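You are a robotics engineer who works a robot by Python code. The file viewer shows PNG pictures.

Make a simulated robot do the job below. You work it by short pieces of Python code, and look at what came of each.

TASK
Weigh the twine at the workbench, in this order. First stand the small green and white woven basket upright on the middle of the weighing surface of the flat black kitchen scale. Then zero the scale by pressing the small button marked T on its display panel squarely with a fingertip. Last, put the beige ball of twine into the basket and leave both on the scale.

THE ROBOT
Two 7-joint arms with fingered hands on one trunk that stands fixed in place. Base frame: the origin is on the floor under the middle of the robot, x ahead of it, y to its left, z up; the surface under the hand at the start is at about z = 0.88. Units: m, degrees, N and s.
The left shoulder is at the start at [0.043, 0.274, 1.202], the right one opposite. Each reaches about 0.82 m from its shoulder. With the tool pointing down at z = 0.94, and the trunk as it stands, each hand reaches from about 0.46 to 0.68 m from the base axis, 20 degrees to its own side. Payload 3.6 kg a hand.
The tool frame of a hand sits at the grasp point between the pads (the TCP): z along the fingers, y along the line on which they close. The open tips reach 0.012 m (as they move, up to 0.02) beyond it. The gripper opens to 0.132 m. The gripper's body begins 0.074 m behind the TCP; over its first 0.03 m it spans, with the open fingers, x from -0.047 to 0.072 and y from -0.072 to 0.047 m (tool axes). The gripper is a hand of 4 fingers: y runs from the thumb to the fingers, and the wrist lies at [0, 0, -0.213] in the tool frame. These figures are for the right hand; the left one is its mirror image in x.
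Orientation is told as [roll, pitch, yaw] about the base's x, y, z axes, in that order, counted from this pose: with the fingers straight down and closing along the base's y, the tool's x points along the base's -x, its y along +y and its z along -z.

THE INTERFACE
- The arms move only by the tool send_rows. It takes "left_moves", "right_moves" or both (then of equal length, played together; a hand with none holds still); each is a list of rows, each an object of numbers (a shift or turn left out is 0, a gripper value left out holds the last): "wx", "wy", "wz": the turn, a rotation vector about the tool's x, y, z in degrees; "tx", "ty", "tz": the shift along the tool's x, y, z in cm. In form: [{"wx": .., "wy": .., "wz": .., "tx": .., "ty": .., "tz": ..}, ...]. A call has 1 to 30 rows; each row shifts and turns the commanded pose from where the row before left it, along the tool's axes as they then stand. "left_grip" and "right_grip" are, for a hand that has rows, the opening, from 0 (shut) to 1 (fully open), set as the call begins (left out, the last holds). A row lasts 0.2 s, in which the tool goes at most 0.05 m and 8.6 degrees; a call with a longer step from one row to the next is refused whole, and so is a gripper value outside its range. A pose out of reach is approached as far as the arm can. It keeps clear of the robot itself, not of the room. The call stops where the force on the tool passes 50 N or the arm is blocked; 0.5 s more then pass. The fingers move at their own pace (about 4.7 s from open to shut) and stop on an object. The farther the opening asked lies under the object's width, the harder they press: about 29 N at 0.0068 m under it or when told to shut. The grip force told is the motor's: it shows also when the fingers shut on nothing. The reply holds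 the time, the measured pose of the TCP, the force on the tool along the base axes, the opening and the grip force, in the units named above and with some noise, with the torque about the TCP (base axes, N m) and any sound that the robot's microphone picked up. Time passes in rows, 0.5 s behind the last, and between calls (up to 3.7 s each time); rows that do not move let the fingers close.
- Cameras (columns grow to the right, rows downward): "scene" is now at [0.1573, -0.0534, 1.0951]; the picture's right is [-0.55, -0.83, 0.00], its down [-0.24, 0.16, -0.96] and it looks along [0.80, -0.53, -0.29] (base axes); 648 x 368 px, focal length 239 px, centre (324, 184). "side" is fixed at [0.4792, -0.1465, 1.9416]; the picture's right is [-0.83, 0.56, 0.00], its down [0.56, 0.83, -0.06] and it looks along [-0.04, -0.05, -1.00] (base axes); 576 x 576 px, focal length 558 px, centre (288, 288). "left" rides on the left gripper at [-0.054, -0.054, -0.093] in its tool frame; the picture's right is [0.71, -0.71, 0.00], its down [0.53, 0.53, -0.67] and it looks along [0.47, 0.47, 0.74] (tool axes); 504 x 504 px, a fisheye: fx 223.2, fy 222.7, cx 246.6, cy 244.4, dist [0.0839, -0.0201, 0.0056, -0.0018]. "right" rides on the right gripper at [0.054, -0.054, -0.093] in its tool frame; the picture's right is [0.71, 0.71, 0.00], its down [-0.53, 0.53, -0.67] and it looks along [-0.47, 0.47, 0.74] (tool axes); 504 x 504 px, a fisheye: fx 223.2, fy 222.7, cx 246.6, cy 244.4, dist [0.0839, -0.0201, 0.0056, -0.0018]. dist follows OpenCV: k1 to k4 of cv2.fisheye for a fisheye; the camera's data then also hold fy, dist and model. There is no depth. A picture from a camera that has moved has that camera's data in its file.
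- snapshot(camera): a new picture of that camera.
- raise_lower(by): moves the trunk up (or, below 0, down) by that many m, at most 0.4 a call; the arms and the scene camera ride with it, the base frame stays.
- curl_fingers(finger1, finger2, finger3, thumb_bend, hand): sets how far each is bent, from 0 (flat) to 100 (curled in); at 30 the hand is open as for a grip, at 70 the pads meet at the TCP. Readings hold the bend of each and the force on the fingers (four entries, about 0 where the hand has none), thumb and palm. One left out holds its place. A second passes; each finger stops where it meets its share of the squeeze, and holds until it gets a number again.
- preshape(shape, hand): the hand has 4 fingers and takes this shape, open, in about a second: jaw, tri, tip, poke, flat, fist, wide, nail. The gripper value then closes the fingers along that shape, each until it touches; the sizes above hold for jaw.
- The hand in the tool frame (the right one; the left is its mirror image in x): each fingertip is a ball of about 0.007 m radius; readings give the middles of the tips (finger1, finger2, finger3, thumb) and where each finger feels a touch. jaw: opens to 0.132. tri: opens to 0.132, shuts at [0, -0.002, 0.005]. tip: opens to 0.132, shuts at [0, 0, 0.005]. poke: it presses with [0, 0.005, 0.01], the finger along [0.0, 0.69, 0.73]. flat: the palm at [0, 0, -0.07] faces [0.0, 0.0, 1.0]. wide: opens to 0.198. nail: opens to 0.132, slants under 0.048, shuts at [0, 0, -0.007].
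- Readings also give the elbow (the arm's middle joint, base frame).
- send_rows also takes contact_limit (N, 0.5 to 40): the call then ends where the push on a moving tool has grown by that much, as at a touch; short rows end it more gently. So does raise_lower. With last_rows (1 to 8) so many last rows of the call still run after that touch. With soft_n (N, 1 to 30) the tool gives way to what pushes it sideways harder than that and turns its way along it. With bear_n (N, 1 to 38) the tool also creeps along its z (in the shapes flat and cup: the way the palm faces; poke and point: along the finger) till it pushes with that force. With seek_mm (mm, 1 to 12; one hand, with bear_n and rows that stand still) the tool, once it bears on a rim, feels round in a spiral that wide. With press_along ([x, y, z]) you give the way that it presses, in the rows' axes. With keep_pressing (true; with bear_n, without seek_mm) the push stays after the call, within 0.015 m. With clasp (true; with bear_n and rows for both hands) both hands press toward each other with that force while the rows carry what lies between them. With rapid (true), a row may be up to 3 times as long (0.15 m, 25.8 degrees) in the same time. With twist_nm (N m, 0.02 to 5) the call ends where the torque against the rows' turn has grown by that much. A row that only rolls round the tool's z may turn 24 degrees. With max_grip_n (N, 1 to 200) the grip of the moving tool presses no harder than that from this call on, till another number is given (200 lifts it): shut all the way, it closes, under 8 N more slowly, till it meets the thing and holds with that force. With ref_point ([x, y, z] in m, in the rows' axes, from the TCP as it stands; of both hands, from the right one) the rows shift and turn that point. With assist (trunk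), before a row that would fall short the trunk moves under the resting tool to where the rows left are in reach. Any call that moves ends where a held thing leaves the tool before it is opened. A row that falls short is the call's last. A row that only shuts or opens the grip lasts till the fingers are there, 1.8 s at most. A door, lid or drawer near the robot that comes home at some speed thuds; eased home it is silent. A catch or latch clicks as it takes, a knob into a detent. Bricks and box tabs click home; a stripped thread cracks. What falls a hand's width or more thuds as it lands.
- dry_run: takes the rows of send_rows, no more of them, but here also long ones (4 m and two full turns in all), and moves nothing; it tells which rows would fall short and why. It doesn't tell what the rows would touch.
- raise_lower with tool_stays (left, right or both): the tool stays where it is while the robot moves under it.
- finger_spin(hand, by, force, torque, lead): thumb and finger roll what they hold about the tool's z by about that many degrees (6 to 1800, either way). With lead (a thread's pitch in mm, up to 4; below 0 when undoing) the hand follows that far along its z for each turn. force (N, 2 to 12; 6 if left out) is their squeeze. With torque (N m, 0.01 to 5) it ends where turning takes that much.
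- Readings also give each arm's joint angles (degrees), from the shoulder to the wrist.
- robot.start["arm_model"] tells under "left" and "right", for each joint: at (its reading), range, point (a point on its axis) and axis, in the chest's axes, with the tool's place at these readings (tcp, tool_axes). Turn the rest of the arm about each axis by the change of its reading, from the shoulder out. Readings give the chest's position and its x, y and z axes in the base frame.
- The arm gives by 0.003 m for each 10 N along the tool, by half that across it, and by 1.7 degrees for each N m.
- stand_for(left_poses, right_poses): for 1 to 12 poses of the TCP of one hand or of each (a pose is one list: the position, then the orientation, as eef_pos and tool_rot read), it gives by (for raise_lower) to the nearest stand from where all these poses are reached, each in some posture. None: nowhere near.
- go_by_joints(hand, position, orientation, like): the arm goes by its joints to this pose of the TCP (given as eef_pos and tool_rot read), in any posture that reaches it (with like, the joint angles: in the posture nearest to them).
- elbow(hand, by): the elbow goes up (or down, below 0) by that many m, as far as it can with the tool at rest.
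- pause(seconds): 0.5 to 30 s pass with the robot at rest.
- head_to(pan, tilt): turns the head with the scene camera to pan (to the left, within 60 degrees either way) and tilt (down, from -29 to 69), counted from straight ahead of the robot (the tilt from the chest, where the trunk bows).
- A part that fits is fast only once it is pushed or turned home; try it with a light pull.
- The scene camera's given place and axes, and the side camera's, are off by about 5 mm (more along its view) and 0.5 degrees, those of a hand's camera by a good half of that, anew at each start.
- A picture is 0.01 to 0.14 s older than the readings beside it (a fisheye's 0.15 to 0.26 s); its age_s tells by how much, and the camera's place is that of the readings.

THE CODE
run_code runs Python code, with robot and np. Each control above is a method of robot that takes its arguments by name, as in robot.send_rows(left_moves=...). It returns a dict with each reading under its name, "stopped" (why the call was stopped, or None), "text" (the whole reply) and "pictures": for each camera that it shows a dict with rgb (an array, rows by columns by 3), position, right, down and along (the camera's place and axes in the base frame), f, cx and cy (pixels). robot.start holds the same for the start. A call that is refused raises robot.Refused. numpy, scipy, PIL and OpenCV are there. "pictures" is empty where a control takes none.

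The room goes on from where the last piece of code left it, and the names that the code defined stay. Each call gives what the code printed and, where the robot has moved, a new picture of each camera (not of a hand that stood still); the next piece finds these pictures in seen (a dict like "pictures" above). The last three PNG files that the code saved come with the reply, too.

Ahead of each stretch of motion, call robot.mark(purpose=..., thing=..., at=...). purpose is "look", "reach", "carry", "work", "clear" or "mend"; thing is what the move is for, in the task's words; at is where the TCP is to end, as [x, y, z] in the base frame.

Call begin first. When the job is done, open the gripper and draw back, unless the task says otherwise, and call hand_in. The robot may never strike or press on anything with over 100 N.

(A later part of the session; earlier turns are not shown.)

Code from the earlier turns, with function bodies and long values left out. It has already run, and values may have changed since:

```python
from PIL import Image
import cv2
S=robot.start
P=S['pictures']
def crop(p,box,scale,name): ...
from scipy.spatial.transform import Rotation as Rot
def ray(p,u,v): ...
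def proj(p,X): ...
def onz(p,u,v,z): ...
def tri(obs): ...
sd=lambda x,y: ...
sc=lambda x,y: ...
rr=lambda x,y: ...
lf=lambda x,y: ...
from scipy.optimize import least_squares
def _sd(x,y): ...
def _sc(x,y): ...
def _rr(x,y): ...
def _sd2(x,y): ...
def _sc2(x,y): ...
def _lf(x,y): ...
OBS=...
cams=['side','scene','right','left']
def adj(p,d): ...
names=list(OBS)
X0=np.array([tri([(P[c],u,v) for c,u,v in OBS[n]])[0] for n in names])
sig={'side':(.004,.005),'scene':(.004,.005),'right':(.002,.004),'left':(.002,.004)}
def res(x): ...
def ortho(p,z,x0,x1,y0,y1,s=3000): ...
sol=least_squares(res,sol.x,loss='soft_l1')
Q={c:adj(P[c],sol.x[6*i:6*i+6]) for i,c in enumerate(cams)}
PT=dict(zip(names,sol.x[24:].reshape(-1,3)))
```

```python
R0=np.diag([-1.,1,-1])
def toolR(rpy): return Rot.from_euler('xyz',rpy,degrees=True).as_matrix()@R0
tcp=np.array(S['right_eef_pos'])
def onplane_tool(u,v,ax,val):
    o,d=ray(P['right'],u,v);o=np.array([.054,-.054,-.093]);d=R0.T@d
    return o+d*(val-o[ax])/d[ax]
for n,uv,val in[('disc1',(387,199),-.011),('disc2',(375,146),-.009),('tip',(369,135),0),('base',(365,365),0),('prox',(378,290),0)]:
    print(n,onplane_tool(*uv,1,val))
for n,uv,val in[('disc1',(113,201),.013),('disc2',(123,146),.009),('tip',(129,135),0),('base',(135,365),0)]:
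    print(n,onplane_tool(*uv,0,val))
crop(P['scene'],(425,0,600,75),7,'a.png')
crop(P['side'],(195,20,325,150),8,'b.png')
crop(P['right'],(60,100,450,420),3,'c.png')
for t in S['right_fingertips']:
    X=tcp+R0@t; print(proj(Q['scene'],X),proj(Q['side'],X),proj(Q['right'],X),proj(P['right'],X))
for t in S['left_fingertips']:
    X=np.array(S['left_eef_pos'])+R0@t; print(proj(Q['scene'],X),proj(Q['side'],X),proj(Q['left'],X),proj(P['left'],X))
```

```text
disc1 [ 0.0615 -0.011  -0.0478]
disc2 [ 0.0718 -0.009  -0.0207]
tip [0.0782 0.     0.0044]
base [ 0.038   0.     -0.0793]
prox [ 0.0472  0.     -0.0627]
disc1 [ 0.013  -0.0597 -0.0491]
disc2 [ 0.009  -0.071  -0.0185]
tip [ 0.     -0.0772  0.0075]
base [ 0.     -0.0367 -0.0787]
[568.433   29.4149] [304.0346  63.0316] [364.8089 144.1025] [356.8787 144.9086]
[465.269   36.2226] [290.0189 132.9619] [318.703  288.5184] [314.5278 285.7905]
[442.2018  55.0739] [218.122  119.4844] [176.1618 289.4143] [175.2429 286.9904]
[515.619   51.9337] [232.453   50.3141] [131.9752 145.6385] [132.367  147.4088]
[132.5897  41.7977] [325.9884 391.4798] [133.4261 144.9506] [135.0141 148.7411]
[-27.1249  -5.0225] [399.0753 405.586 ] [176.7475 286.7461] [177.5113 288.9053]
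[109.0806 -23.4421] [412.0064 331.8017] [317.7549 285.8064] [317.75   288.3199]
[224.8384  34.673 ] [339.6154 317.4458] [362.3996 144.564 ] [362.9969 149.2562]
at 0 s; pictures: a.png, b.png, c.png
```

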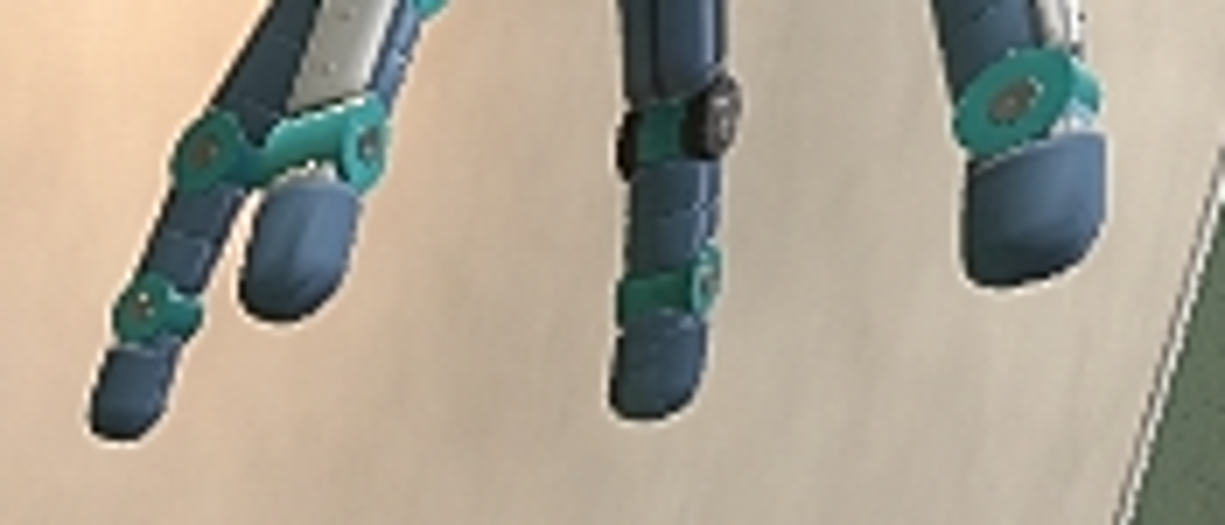

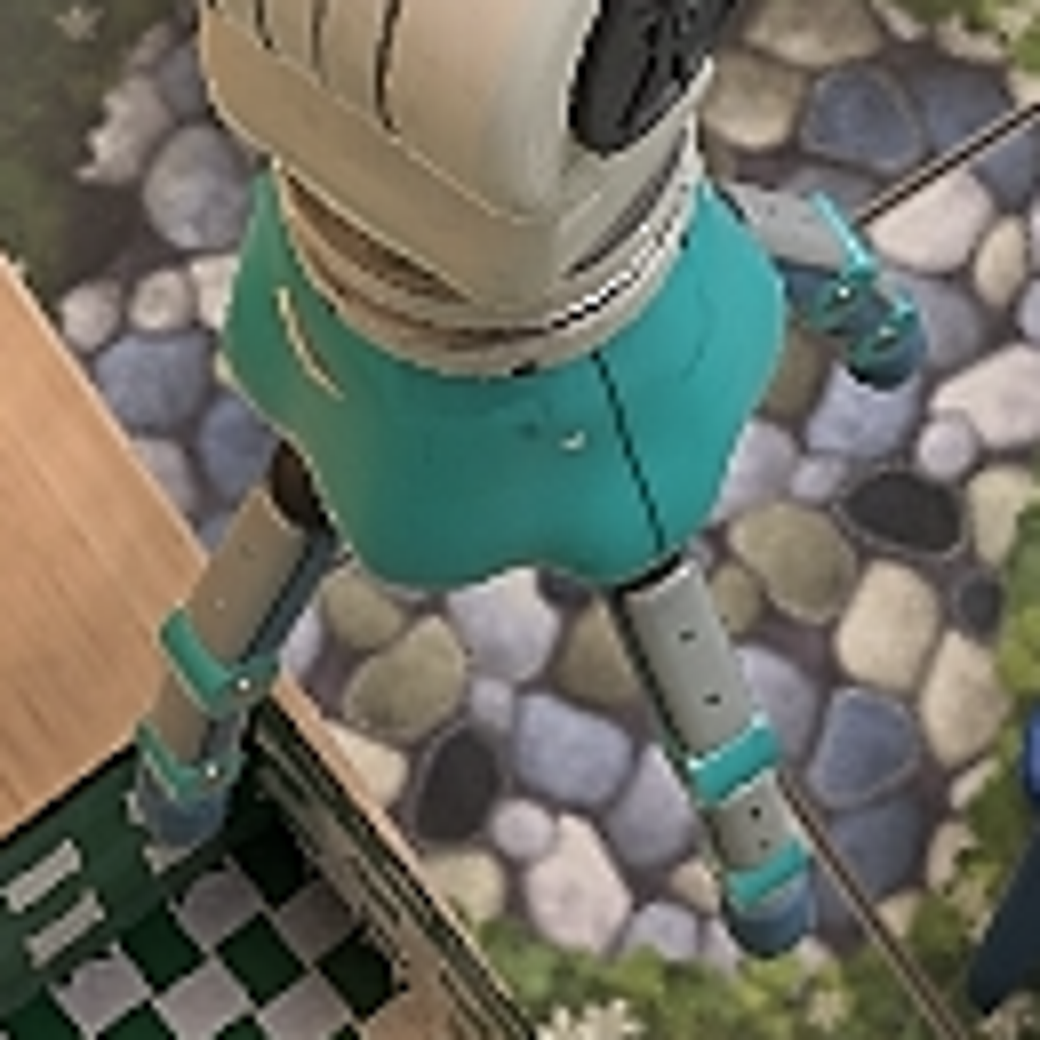

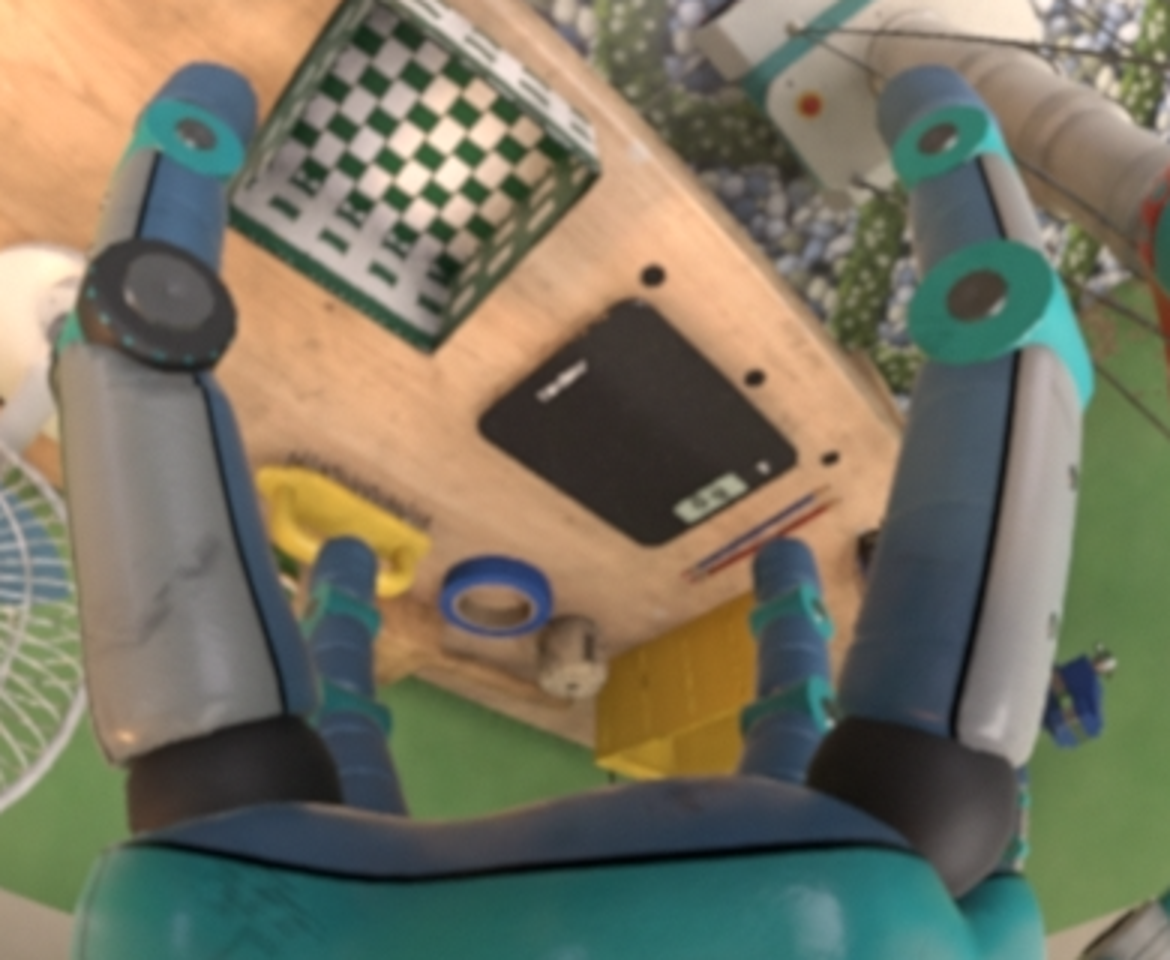

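```python
def sf(**k):
    try:
        r=robot.stand_for(**k); return r['text'] if isinstance(r,dict) else r
    except robot.Refused as e: return 'REF '+str(e)
print(sf(right_poses=[[.416,-.47,.953,0,0,3.8],[.4815,-.221,.972,0,0,0]]))
for h in('right','left'):
    for pitch in(0,-15,-25,-35,-45):
        print(h,pitch,sf(**{h+'_poses':[[.728,-.03,.915,0,pitch,0]]}))
```

```text
by: 0.0
right 0 by: None
right -15 by: None
right -25 by: None
right -35 by: None
right -45 by: None
left 0 by: None
left -15 by: None
left -25 by: None
left -35 by: None
left -45 by: None
at 0 s; pictures: scene, side
```

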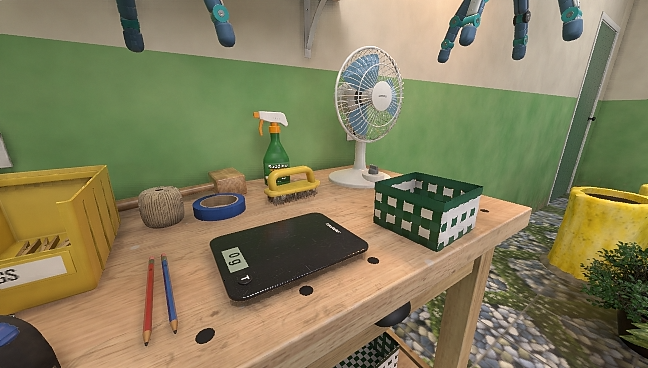

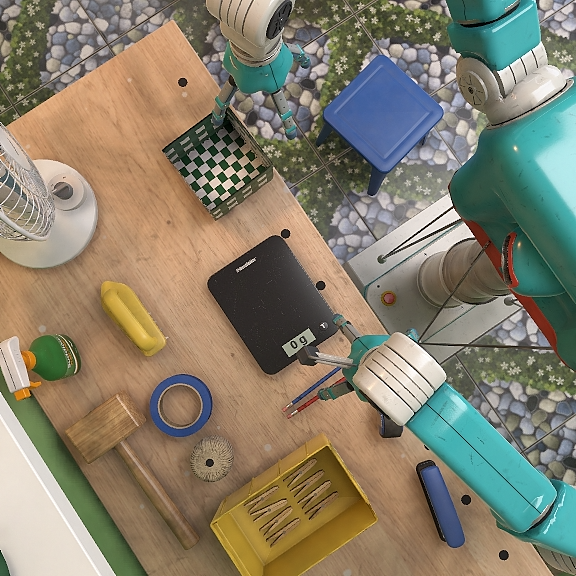

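```python
AM=S['arm_model']
def fk(h,q,st=S,full=False):
    m=AM[h];R=np.eye(3);t=np.zeros(3);pts=[]
    for i in range(7):
        a=np.array(m['axis'][i]);a=a/np.linalg.norm(a);p=np.array(m['point'][i])
        pts.append(R@p+t)
        Ri=Rot.from_rotvec(a*np.radians(q[i]-m['at'][i])).as_matrix()
        t=t+R@(p-Ri@p);R=R@Ri
    C=np.array(st['chest axes']).T;c=np.array(st['chest position'])
    pos=C@(R@np.array(m['tcp'])+t)+c;Rt=C@R@np.array(m['tool_axes']).T
    if full: return pos,Rt,np.array([C@p+c for p in pts])
    return pos,Rt
for h in('left','right'): print(fk(h,S[h+'_joint angles'],full=True))
def rpy(R): return Rot.from_matrix(R@R0.T).as_euler('xyz',degrees=True)
def tiltR(az,tilt,spin):
    # fingers point along azimuth az, tilted from straight down; spin about own axis (as yaw)
    return (Rot.from_euler('z',az,degrees=True)*Rot.from_euler('y',-tilt,degrees=True)*Rot.from_euler('z',spin,degrees=True)).as_matrix()@R0
def ik(h,p,R,q0,st=S,w=1e-4):
    rg=np.array(AM[h]['range']);q0=np.clip(q0,rg[:,0]+1.1,rg[:,1]-1.1)
    def f(q):
        a,B=fk(h,q,st);return np.r_[a-p,.2*Rot.from_matrix(B@R.T).as_rotvec(),w*np.radians(q-q0)]
    s=least_squares(f,q0,bounds=(rg[:,0]+1,rg[:,1]-1),x_scale=50)
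    return s.x,np.linalg.norm(s.fun[:6])
for h,az in(('right',20),('right',10),('left',-24),('left',-10)):
    for tilt in(35,45,50,55,60,70):
        R=tiltR(az,tilt,0);p=np.array([.728,-.03,.915])
        q,e=ik(h,p,R,[80,20,-40,30,0,30,0])
        print(h,az,tilt,q.round(0),round(e,4),sf(**{h+'_poses':[list(p)+list(rpy(R))]}))
```

```text
(array([ 0.4149, -0.0457,  1.1752]), array([[-1.    ,  0.0003, -0.0005],
       [ 0.0003,  1.    , -0.0006],
       [ 0.0005, -0.0005, -1.    ]]), array([[ 0.0238,  0.2156,  1.1757],
       [ 0.0428,  0.2753,  1.2021],
       [ 0.1294,  0.268 ,  1.2371],
       [ 0.328 ,  0.2222,  1.3208],
       [ 0.3739,  0.1418,  1.3487],
       [ 0.4151, -0.0455,  1.3882],
       [ 0.415 , -0.0456,  1.3332]]))
(array([ 0.3249, -0.441 ,  1.1908]), array([[-1.0001,  0.0014,  0.0006],
       [ 0.0014,  1.    , -0.0005],
       [-0.0006, -0.0004, -1.0001]]), array([[ 0.0236, -0.2136,  1.1757],
       [ 0.0255, -0.2816,  1.1757],
       [ 0.0232, -0.3532,  1.2359],
       [ 0.0463, -0.5166,  1.3819],
       [ 0.1402, -0.5063,  1.4022],
       [ 0.3248, -0.4409,  1.4036],
       [ 0.3248, -0.441 ,  1.3486]]))
right 20 35 [ 87.   1. -89.  11. -83.  42.  98.] 0.0087 by: None
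right 20 45 [  98.    4. -146.   34.  -32.   16.  107.] 0.0 by: None
right 20 50 [  75.   13.  -67.   42. -133.   37.  127.] 0.0 by: -0.2
right 20 55 [ 74.  16. -72.  47.  38. -33. -41.] 0.0 by: -0.3
right 20 60 [ 73.  17. -76.  50.  27. -29. -28.] 0.0 by: -0.3
right 20 70 [ 65.  16. -65.  52.  -1. -27. -16.] 0.0 by: -0.4
right 10 35 [ 87.  -1. -88.  11. -92.  44. 114.] 0.0104 by: None
right 10 45 [  98.    1. -146.   31.  -53.   22.  135.] 0.0 by: None
right 10 50 [ 73.   8. -59.  39.  30. -45. -42.] 0.0 by: -0.3
right 10 55 [ 72.  10. -63.  44.  24. -42. -32.] 0.0 by: -0.1
right 10 60 [ 70.  11. -64.  48.  14. -41. -25.] 0.0 by: -0.1
right 10 70 [ 63.  10. -58.  49.  -9. -38. -14.] 0.0 by: -0.4
left -24 35 [ 87.  -3. -87.  11.  94. -39.  99.] 0.0271 by: None
left -24 45 [ 85.  -4. -87.  11.  90. -31. 102.] 0.0086 by: None
left -24 50 [ 82.  -4. -69.  11.  70. -28. 103.] 0.0007 by: -0.2
left -24 55 [ 69.  -8. -12.  27.  10. -34.  98.] 0.0 by: -0.2
left -24 60 [ 64. -12.   4.  33.  -1. -31.  90.] 0.0 by: -0.3
left -24 70 [ 59. -18.  21.  37.  -2. -19.  71.] 0.0 by: -0.3
left -10 35 [ 88. -16.  87.  11. -80. -42. 104.] 0.0304 by: None
left -10 45 [ 86. -17.  87.  11. -87. -34. 110.] 0.0133 by: None
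left -10 50 [ 85. -18.  86.  11. -92. -29. 114.] 0.0061 by: -0.2
left -10 55 [ 78. -16.  24.  11. -44. -30. 125.] 0.0002 by: -0.2
left -10 60 [ 80. -15.  12.   3. 132.  23. -37.] 0.003 by: -0.3
left -10 70 [ 77. -16.   4.   3. 102.  19.  -2.] 0.0064 by: -0.3
at 0 s; pictures: scene, side
```

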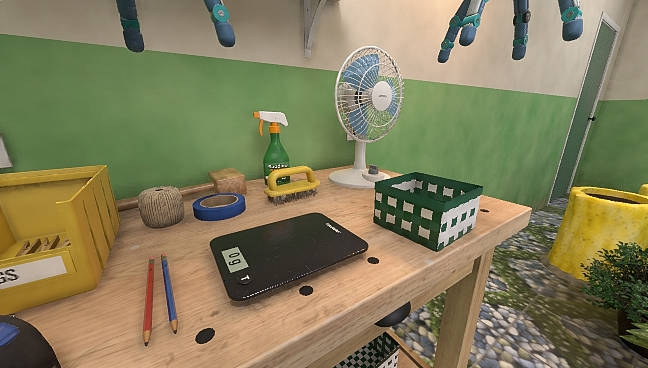

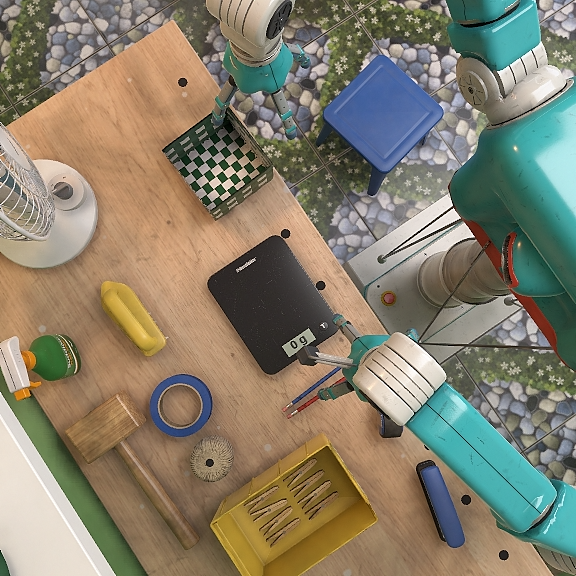

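```python
from scipy.interpolate import PchipInterpolator
from scipy.spatial.transform import Slerp
def pose(st,h): return np.array(st[h+'_eef_pos'],float),toolR(st[h+'_tool_rot'])
def to_rows(ps):
    rows=[]
    for (p,R),(p2,R2) in zip(ps[:-1],ps[1:]):
        t=R.T@(np.array(p2)-p)*100;w=np.degrees(Rot.from_matrix(R.T@R2).as_rotvec())
        rows.append(dict(zip(('wx','wy','wz','tx','ty','tz'),map(float,np.r_[w,t]))))
    return rows
def path(wps,step=.035,turn=7.,n=None):
    Ps=np.array([w[0] for w in wps],float);Rs=Rot.from_matrix(np.array([w[1] for w in wps]))
    d=[max(np.linalg.norm(Ps[i+1]-Ps[i])/step,np.degrees((Rs[i].inv()*Rs[i+1]).magnitude())/turn,1e-3) for i in range(len(wps)-1)]
    s=np.r_[0,np.cumsum(d)];f=PchipInterpolator(s,Ps);g=Slerp(s,Rs)
    if n is None: n=int(np.ceil(s[-1]))+2
    v=np.array([min(1,(i+1)/3,(n-i)/3) for i in range(n)]);u=np.clip(np.r_[0,np.cumsum(v)]/v.sum()*s[-1],0,s[-1])
    return [(f(x),g(x).as_matrix()) for x in u]
def rowmax(rows): return len(rows),max(np.linalg.norm([r['tx'],r['ty'],r['tz']]) for r in rows),max(np.linalg.norm([r['wx'],r['wy'],r['wz']]) for r in rows)
def dr(**k):
    try: return robot.dry_run(**k)['text']
    except robot.Refused as e: return 'REF '+str(e)
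A=lambda *a:np.array(a,float)
Rb=toolR([0,0,3.55]);Rs_=toolR([0,0,0])
Rw=[pose(S,'right'),(A(.416,-.47,1.02),Rb),(A(.416,-.47,.952),Rb),(A(.416,-.47,1.0),Rb),(A(.4815,-.221,1.0),Rs_),(A(.4815,-.221,.971),Rs_),(A(.4815,-.221,1.03),Rs_),(A(.48,-.32,1.08),Rs_)]
print(dr(right_moves=to_rows(Rw)))
L0=pose(S,'left');Lp=(A(.40,.22,1.15),R0)
for spin in(45,-45):
  for tilt in(40,45):
    Rt=tiltR(20,tilt,spin);Rp=tiltR(20,20,spin)
    W=Rw+[(A(.60,-.13,1.07),tiltR(20,35,spin)),(A(.70,-.04,.99),Rt),(A(.721,-.033,.922),Rt),(A(.70,-.04,1.03),Rt),(A(.49,-.22,1.06),Rp),(A(.49,-.22,.945),Rp)]
    Lw=[L0]*7+[Lp]*(len(W)-7)
    print(spin,tilt,dr(right_moves=to_rows(W),left_moves=to_rows(Lw)))
```

```text
right hand would fall short: row 4, 5, 6, 7 (row 4: joint 1, 2 at its end (1 is at the shoulder); short by 0.12 m and 2.0 degrees; another posture of the arm reaches the last pose; with assist the robot looks for a place from which the rows are in reach)
right fingertips at the last pose, as now bent (base frame): [[0.406, -0.32, 1.076], [0.478, -0.248, 1.076], [0.55, -0.32, 1.076], [0.478, -0.393, 1.076]]
45 40 right hand would fall short: row 4, 5, 6, 7, 8, 9, 10, 11, 12, 13 (row 4: joint 1, 2 at its end (1 is at the shoulder); short by 0.12 m and 2.0 degrees; another posture of the arm reaches the last pose; with assist the robot looks for a place from which the rows are in reach)
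left fingertips at the last pose, as now bent (base frame): [[0.473, 0.22, 1.146], [0.4, 0.293, 1.146], [0.327, 0.22, 1.146], [0.4, 0.147, 1.146]]
right fingertips at the last pose, as now bent (base frame): [[0.462, -0.284, 0.923], [0.428, -0.188, 0.923], [0.518, -0.156, 0.958], [0.553, -0.252, 0.959]]
45 45 right hand would fall short: row 4, 5, 6, 7, 8, 9, 10, 11, 12, 13 (row 4: joint 1, 2 at its end (1 is at the shoulder); short by 0.12 m and 2.0 degrees; another posture of the arm reaches the last pose; with assist the robot looks for a place from which the rows are in reach)
left fingertips at the last pose, as now bent (base frame): [[0.473, 0.22, 1.146], [0.4, 0.293, 1.146], [0.327, 0.22, 1.146], [0.4, 0.147, 1.146]]
right fingertips at the last pose, as now bent (base frame): [[0.462, -0.284, 0.923], [0.428, -0.188, 0.923], [0.518, -0.156, 0.958], [0.553, -0.252, 0.959]]
-45 40 right hand would fall short: row 4, 5, 6, 7, 8, 9, 10, 11, 12, 13 (row 4: joint 1, 2 at its end (1 is at the shoulder); short by 0.12 m and 2.0 degrees; another posture of the arm reaches the last pose; with assist the robot looks for a place from which the rows are in reach)
left fingertips at the last pose, as now bent (base frame): [[0.473, 0.22, 1.146], [0.4, 0.293, 1.146], [0.327, 0.22, 1.146], [0.4, 0.147, 1.146]]
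right fingertips at the last pose, as now bent (base frame): [[0.428, -0.188, 0.923], [0.518, -0.156, 0.958], [0.552, -0.251, 0.958], [0.462, -0.285, 0.923]]
-45 45 right hand would fall short: row 4, 5, 6, 7, 8, 9, 10, 11, 12, 13 (row 4: joint 1, 2 at its end (1 is at the shoulder); short by 0.12 m and 2.0 degrees; another posture of the arm reaches the last pose; with assist the robot looks for a place from which the rows are in reach)
left fingertips at the last pose, as now bent (base frame): [[0.473, 0.22, 1.146], [0.4, 0.293, 1.146], [0.327, 0.22, 1.146], [0.4, 0.147, 1.146]]
right fingertips at the last pose, as now bent (base frame): [[0.428, -0.188, 0.923], [0.518, -0.156, 0.958], [0.552, -0.251, 0.958], [0.462, -0.285, 0.923]]
at 0 s; pictures: scene, side
```

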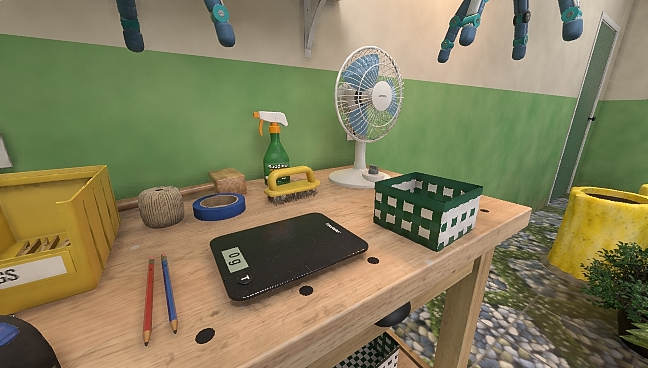

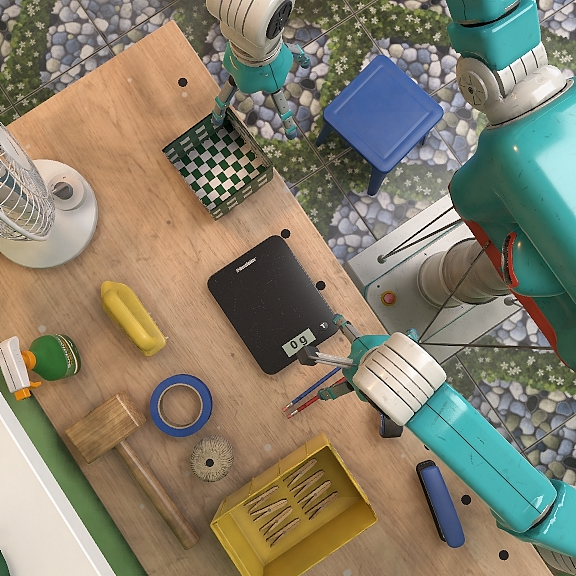

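```python
q0=np.array(S['right_joint angles'])
hov=A(.416,-.47,1.03)
def ik_fix(h,p,R,q0,j,val,st=S):
    rg=np.array(AM[h]['range']);q0=np.clip(q0,rg[:,0]+1.1,rg[:,1]-1.1)
    def f(q):
        a,B=fk(h,q,st);return np.r_[a-p,.2*Rot.from_matrix(B@R.T).as_rotvec(),.1*np.radians(q[j]-val)]
    s=least_squares(f,q0,bounds=(rg[:,0]+1,rg[:,1]-1),x_scale=50)
    return s.x,np.linalg.norm(s.fun[:6])
for v in(50,60,70,80,90,100,110):
    q,e=ik_fix('right',hov,Rb,[v,50,-60,80,-70,90,100],0,v)
    tr=[fk('right',q0+(q-q0)*t,full=True) for t in np.linspace(0,1,11)]
    dev=max(np.linalg.norm(x[0]-(tr[0][0]+(hov-tr[0][0])*t)) for x,t in zip(tr,np.linspace(0,1,11)))
    print(v,q.round(0),round(e,4),'elbow',tr[-1][2][3],'dev',round(dev,3),'mid',tr[5][0],rpy(tr[5][1]).round(0),'minz',round(min(x[0][2] for x in tr),3))
for v in(60,70,80,90,100):
    q,e=ik_fix('right',A(.4815,-.221,.971),Rs_,[v,30,-60,80,-70,90,100],0,v);print(v,q.round(0),round(e,4),fk('right',q,full=True)[2][3])
for spin in(45,-45,135,-135):
  for v in(75,85):
    q,e=ik_fix('right',A(.721,-.033,.922),tiltR(20,43,spin),[v,10,-80,30,-80,40,50],0,v);print(spin,v,q.round(0),round(e,4),fk('right',q,full=True)[2][3])
```

```text
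50 [ 50.  88. -39. 101. -85.  97. 113.] 0.0 elbow [ 0.1477 -0.5724  1.2068] dev 0.057 mid [ 0.349  -0.5083  1.1152] [ 4. -2. -5.] minz 1.03
60 [ 60.  91. -53. 102. -81.  91. 113.] 0.0 elbow [ 0.1448 -0.5706  1.2324] dev 0.057 mid [ 0.3493 -0.5088  1.1132] [ 5. -2. -6.] minz 1.03
70 [ 70.  93. -66. 102. -79.  87. 112.] 0.0 elbow [ 0.1436 -0.5676  1.2509] dev 0.058 mid [ 0.3496 -0.5094  1.1104] [ 6. -3. -7.] minz 1.03
80 [ 80.  94. -78. 102. -77.  84. 111.] 0.0 elbow [ 0.1433 -0.5642  1.2662] dev 0.059 mid [ 0.3503 -0.5096  1.1069] [ 7. -3. -8.] minz 1.03
90 [ 90.  94. -91. 102. -75.  81. 110.] 0.0 elbow [ 0.1435 -0.5603  1.2801] dev 0.059 mid [ 0.3516 -0.5088  1.1025] [ 8. -3. -8.] minz 1.03
100 [ 100.   94. -103.  102.  -73.   78.  110.] 0.0 elbow [ 0.1442 -0.5556  1.2938] dev 0.059 mid [ 0.3538 -0.5066  1.097 ] [10. -3. -9.] minz 1.03
110 [ 110.   93. -116.  102.  -71.   75.  108.] 0.0 elbow [ 0.1456 -0.5496  1.3085] dev 0.057 mid [ 0.3571 -0.502   1.0902] [12. -3. -9.] minz 1.03
60 [  60.   43.  -41.   96. -107.  110.  145.] 0.0 [ 0.3009 -0.429   1.0947]
70 [ 70.  51. -58.  97. -96.  97. 148.] 0.0 [ 0.3038 -0.4474  1.1527]
80 [ 80.  55. -73.  97. -88.  87. 148.] 0.0 [ 0.3048 -0.4497  1.2003]
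90 [ 90.  57. -87.  97. -81.  77. 147.] 0.0 [ 0.3049 -0.4428  1.2422]
100 [ 100.   56. -102.   97.  -74.   69.  145.] 0.0 [ 0.3041 -0.428   1.2813]
45 75 [  75.   11.  -56.   38. -132.   47.   70.] 0.0 [ 0.3426 -0.239   1.1048]
45 85 [  85.   14.  -88.   39. -105.   36.   79.] 0.0 [ 0.352  -0.2399  1.1478]
-45 75 [  75.   11.  -56.   38. -132.   47.  160.] 0.0 [ 0.3426 -0.2391  1.1048]
-45 85 [  85.   14.  -88.   39. -105.   36.  169.] 0.0 [ 0.352  -0.24    1.1478]
135 75 [  75.   11.  -56.   38. -132.   47.  -20.] 0.0 [ 0.3426 -0.2389  1.1048]
135 85 [  85.   14.  -88.   39. -105.   36.  -11.] 0.0 [ 0.352  -0.2398  1.1478]
-135 75 [ 75.  11. -56.  38.  48. -47.  70.] 0.0 [ 0.3426 -0.239   1.1048]
-135 85 [  85.   14.  -88.   39. -106.   36. -101.] 0.0 [ 0.352  -0.2399  1.1478]
at 0 s; pictures: none, as the robot has not moved
```

```python
def show(r,h):
    print('t',r['time'],'stopped',r['stopped'])
    for k,v in r.items():
        if k.startswith(h) or k.startswith('chest p') or 'sound' in k: print(' ',k,v)
robot.mark(purpose='reach',thing='green and white woven basket',at=[.416,-.47,.952])
r=robot.preshape(shape='wide',hand='right')
r=robot.go_by_joints(hand='right',position=[.416,-.47,1.02],orientation=[0,0,3.55],like=[78,94,-76,102,-77,85,111])
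print(r['text'])
```

```text
time: 4.5
left_eef_pos: [0.416, -0.0465, 1.1733]
left_tool_rot: [0.0, 0.1, 0.0]
left_ft_force: [-0.5, -0.2, 0.1]
left_moment: [0.02, 0.02, 0.0]
left_gripper_width: 0.1318
left_grip_force: 0.0
left_shape: jaw
left_bend: [30.0, 30.0, 30.0, 30.0]
left_finger forces: [0.0, 0.0, 0.0, 0.0, 0.0, 0.0]
left_fingertips: [[-0.0722, 0.0009, 0.0052], [0.0, 0.0731, 0.005], [0.0728, 0.0004, 0.0054], [0.001, -0.0724, 0.0049]]
left_joint angles: [113.4, 19.5, -67.7, 69.8, -70.7, 101.6, -12.5]
left_elbow: [0.3291, 0.2193, 1.3225]
right_eef_pos: [0.4166, -0.4693, 1.0209]
right_tool_rot: [0.0, -0.2, 3.8]
right_ft_force: [0.2, 0.0, -0.5]
right_moment: [0.03, -0.04, -0.02]
right_gripper_width: 0.1966
right_grip_force: 0.0
right_shape: wide
right_bend: [0.0, 0.0, 0.0, 2.0]
right_finger forces: [0.0, 0.0, 0.0, 0.0, 0.1, 0.2]
right_fingertips: [[0.1019, 0.0, -0.0156], [-0.0001, 0.1013, -0.0148], [-0.1027, -0.0001, -0.0154], [0.0002, -0.105, -0.0188]]
right_joint angles: [75.0, 93.9, -73.5, 102.9, -78.0, 83.9, 111.6]
right_elbow: [0.1446, -0.5667, 1.2585]
trunk travel left (down, up): [-0.452, 0.224]
chest position: [0.0047, 0.0009, 1.1747]
chest axes: [[0.9998, -0.0003, -0.0212], [0.0003, 1.0, 0.0001], [0.0212, -0.0001, 0.9998]]
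head pan, tilt: [-33.4, 16.7]
at 5 s; pictures: scene, right, side
```

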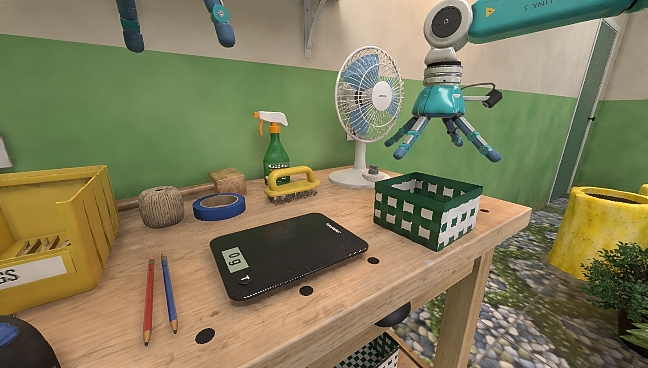

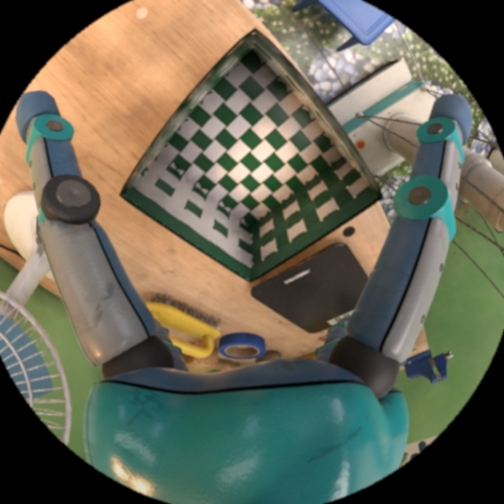

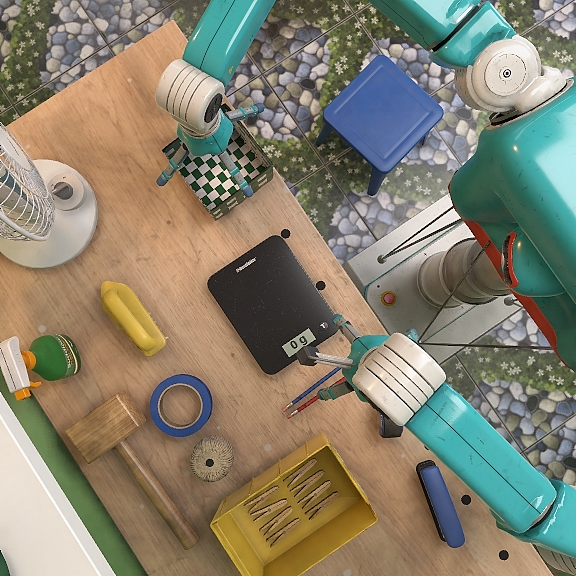

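```python
H1=seen['right']
for z in(.961,.965):
    c=np.array([onz(H1,u,v,z) for u,v in[(382.5,199),(249.5,281.5),(120.5,194),(254.5,28.5)]])
    print(z,c,c.mean(0),[round(np.linalg.norm(c[i]-c[i-1]),4) for i in range(4)])
print(onz(H1,349,232,.876))
for t in r['right_fingertips']:
    p,R=pose(r,'right');X=p+R@t; print(proj(Q['scene'],X),proj(P['scene'],X),proj(Q['side'],X),proj(P['side'],X))
crop(seen['scene'],(365,70,525,260),6,'a.png')
Rw=[pose(r,'right'),(A(.416,-.47,.952),Rb),(A(.416,-.47,1.0),Rb),(A(.4815,-.221,1.0),Rs_),(A(.4815,-.221,.971),Rs_),(A(.4815,-.221,1.03),Rs_),(A(.48,-.32,1.08),Rs_)]
for tilt in(38,42,45):
    spin=45
    Rt=tiltR(20,tilt,spin);Rp=tiltR(20,20,spin)
    W=Rw+[(A(.60,-.13,1.07),tiltR(20,35,spin)),(A(.70,-.04,.99),Rt),(A(.721,-.033,.922),Rt),(A(.70,-.04,1.03),Rt),(A(.49,-.22,1.06),Rp),(A(.49,-.22,.945),Rp)]
    Lw=[L0]*6+[Lp]*(len(W)-6)
    print(spin,tilt,dr(right_moves=to_rows(W),left_moves=to_rows(Lw)))
```

```text
0.961 [[ 0.3361 -0.3861  0.961 ]
 [ 0.4924 -0.3799  0.961 ]
 [ 0.4999 -0.5354  0.961 ]
 [ 0.3452 -0.5452  0.961 ]] [ 0.4184 -0.4617  0.961 ] [np.float64(0.1594), np.float64(0.1563), np.float64(0.1557), np.float64(0.1549)]
0.965 [[ 0.3369 -0.3898  0.965 ]
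 [ 0.4891 -0.3838  0.965 ]
 [ 0.4964 -0.5352  0.965 ]
 [ 0.3458 -0.5448  0.965 ]] [ 0.417  -0.4634  0.965 ] [np.float64(0.1553), np.float64(0.1523), np.float64(0.1516), np.float64(0.1509)]
[ 0.3823 -0.2863  0.876 ]
[494.1415 154.6599] [497.9731 152.4532] [260.2561 107.5908] [258.176 103.474]
[397.6799 153.1488] [400.8842 150.6845] [249.0473 191.9909] [246.985  188.3097]
[386.9575 142.0566] [389.3448 140.1332] [162.2989 181.8472] [159.8701 178.1751]
[458.2916 141.4046] [461.0254 139.6905] [173.1742  94.9417] [170.6688  90.7979]
45 38 every row is in reach
left fingertips at the last pose, as now bent (base frame): [[0.473, 0.22, 1.146], [0.4, 0.293, 1.146], [0.327, 0.22, 1.146], [0.4, 0.147, 1.146]]
right fingertips at the last pose, as now bent (base frame): [[0.446, -0.314, 0.933], [0.397, -0.178, 0.933], [0.525, -0.132, 0.982], [0.575, -0.27, 0.987]]
45 42 every row is in reach
left fingertips at the last pose, as now bent (base frame): [[0.473, 0.22, 1.146], [0.4, 0.293, 1.146], [0.327, 0.22, 1.146], [0.4, 0.147, 1.146]]
right fingertips at the last pose, as now bent (base frame): [[0.446, -0.314, 0.933], [0.397, -0.178, 0.933], [0.525, -0.132, 0.982], [0.575, -0.27, 0.987]]
45 45 every row is in reach
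left fingertips at the last pose, as now bent (base frame): [[0.473, 0.22, 1.146], [0.4, 0.293, 1.146], [0.327, 0.22, 1.146], [0.4, 0.147, 1.146]]
right fingertips at the last pose, as now bent (base frame): [[0.446, -0.314, 0.933], [0.397, -0.178, 0.934], [0.525, -0.132, 0.982], [0.575, -0.27, 0.987]]
at 5 s; pictures: scene, side, a.png
```

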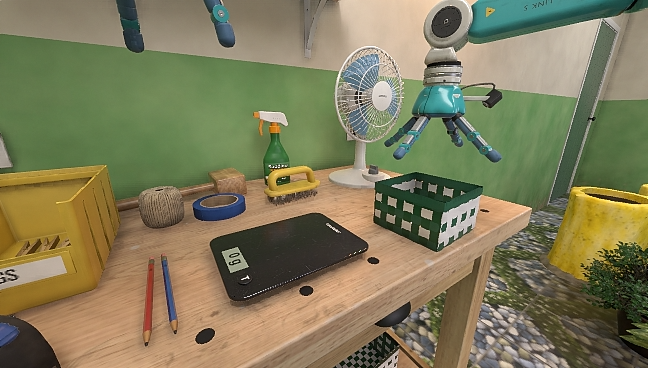

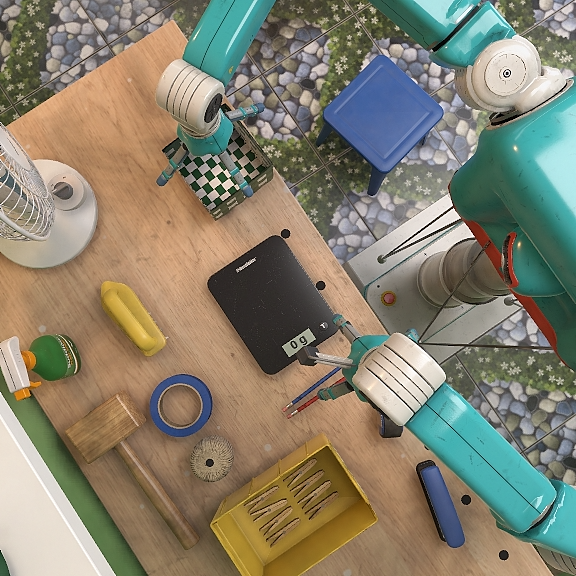

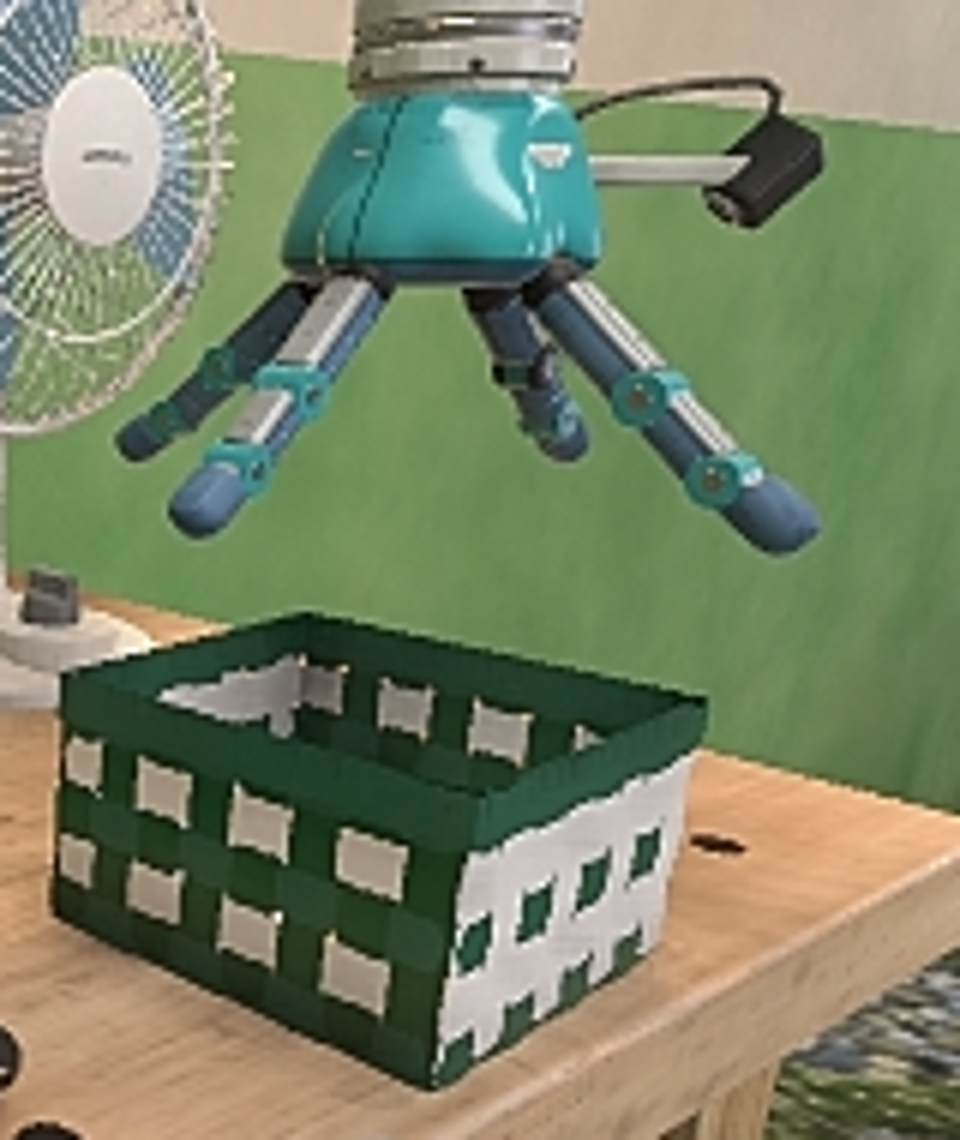

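```python
H1=robot.snapshot(camera='right')['pictures']['right']
r1=r;SC1=seen['scene'];SD1=seen['side']
crop(H1,(0,0,504,400),3,'a.png')
crop(SD1,(145,80,285,230),8,'b.png')
crop(P['left'],(60,100,450,420),3,'c.png')
print({k:v for k,v in H1.items() if k!='rgb'})
print({k:v for k,v in SC1.items() if k!='rgb'})
```

```text
{'position': array([ 0.3668, -0.5273,  1.1138]), 'right': array([-0.7509,  0.6604, -0.001 ]), 'down': array([0.4887, 0.5567, 0.6717]), 'along': array([ 0.4441,  0.5039, -0.7409]), 'f': 223.2, 'cx': 246.6, 'cy': 244.4, 'fy': 222.7, 'dist': array([ 0.0839, -0.0201,  0.0056, -0.0018]), 'model': 'fisheye', 'age_s': 0.185}
{'position': array([ 0.1574, -0.0534,  1.0952]), 'right': array([-0.5502, -0.835 ,  0.0004]), 'down': array([-0.2406,  0.1581, -0.9577]), 'along': array([ 0.7996, -0.527 , -0.2879]), 'f': 239.0, 'cx': 324.0, 'cy': 184.0, 'age_s': 0.041}
at 5 s; pictures: a.png, b.png, c.png
```

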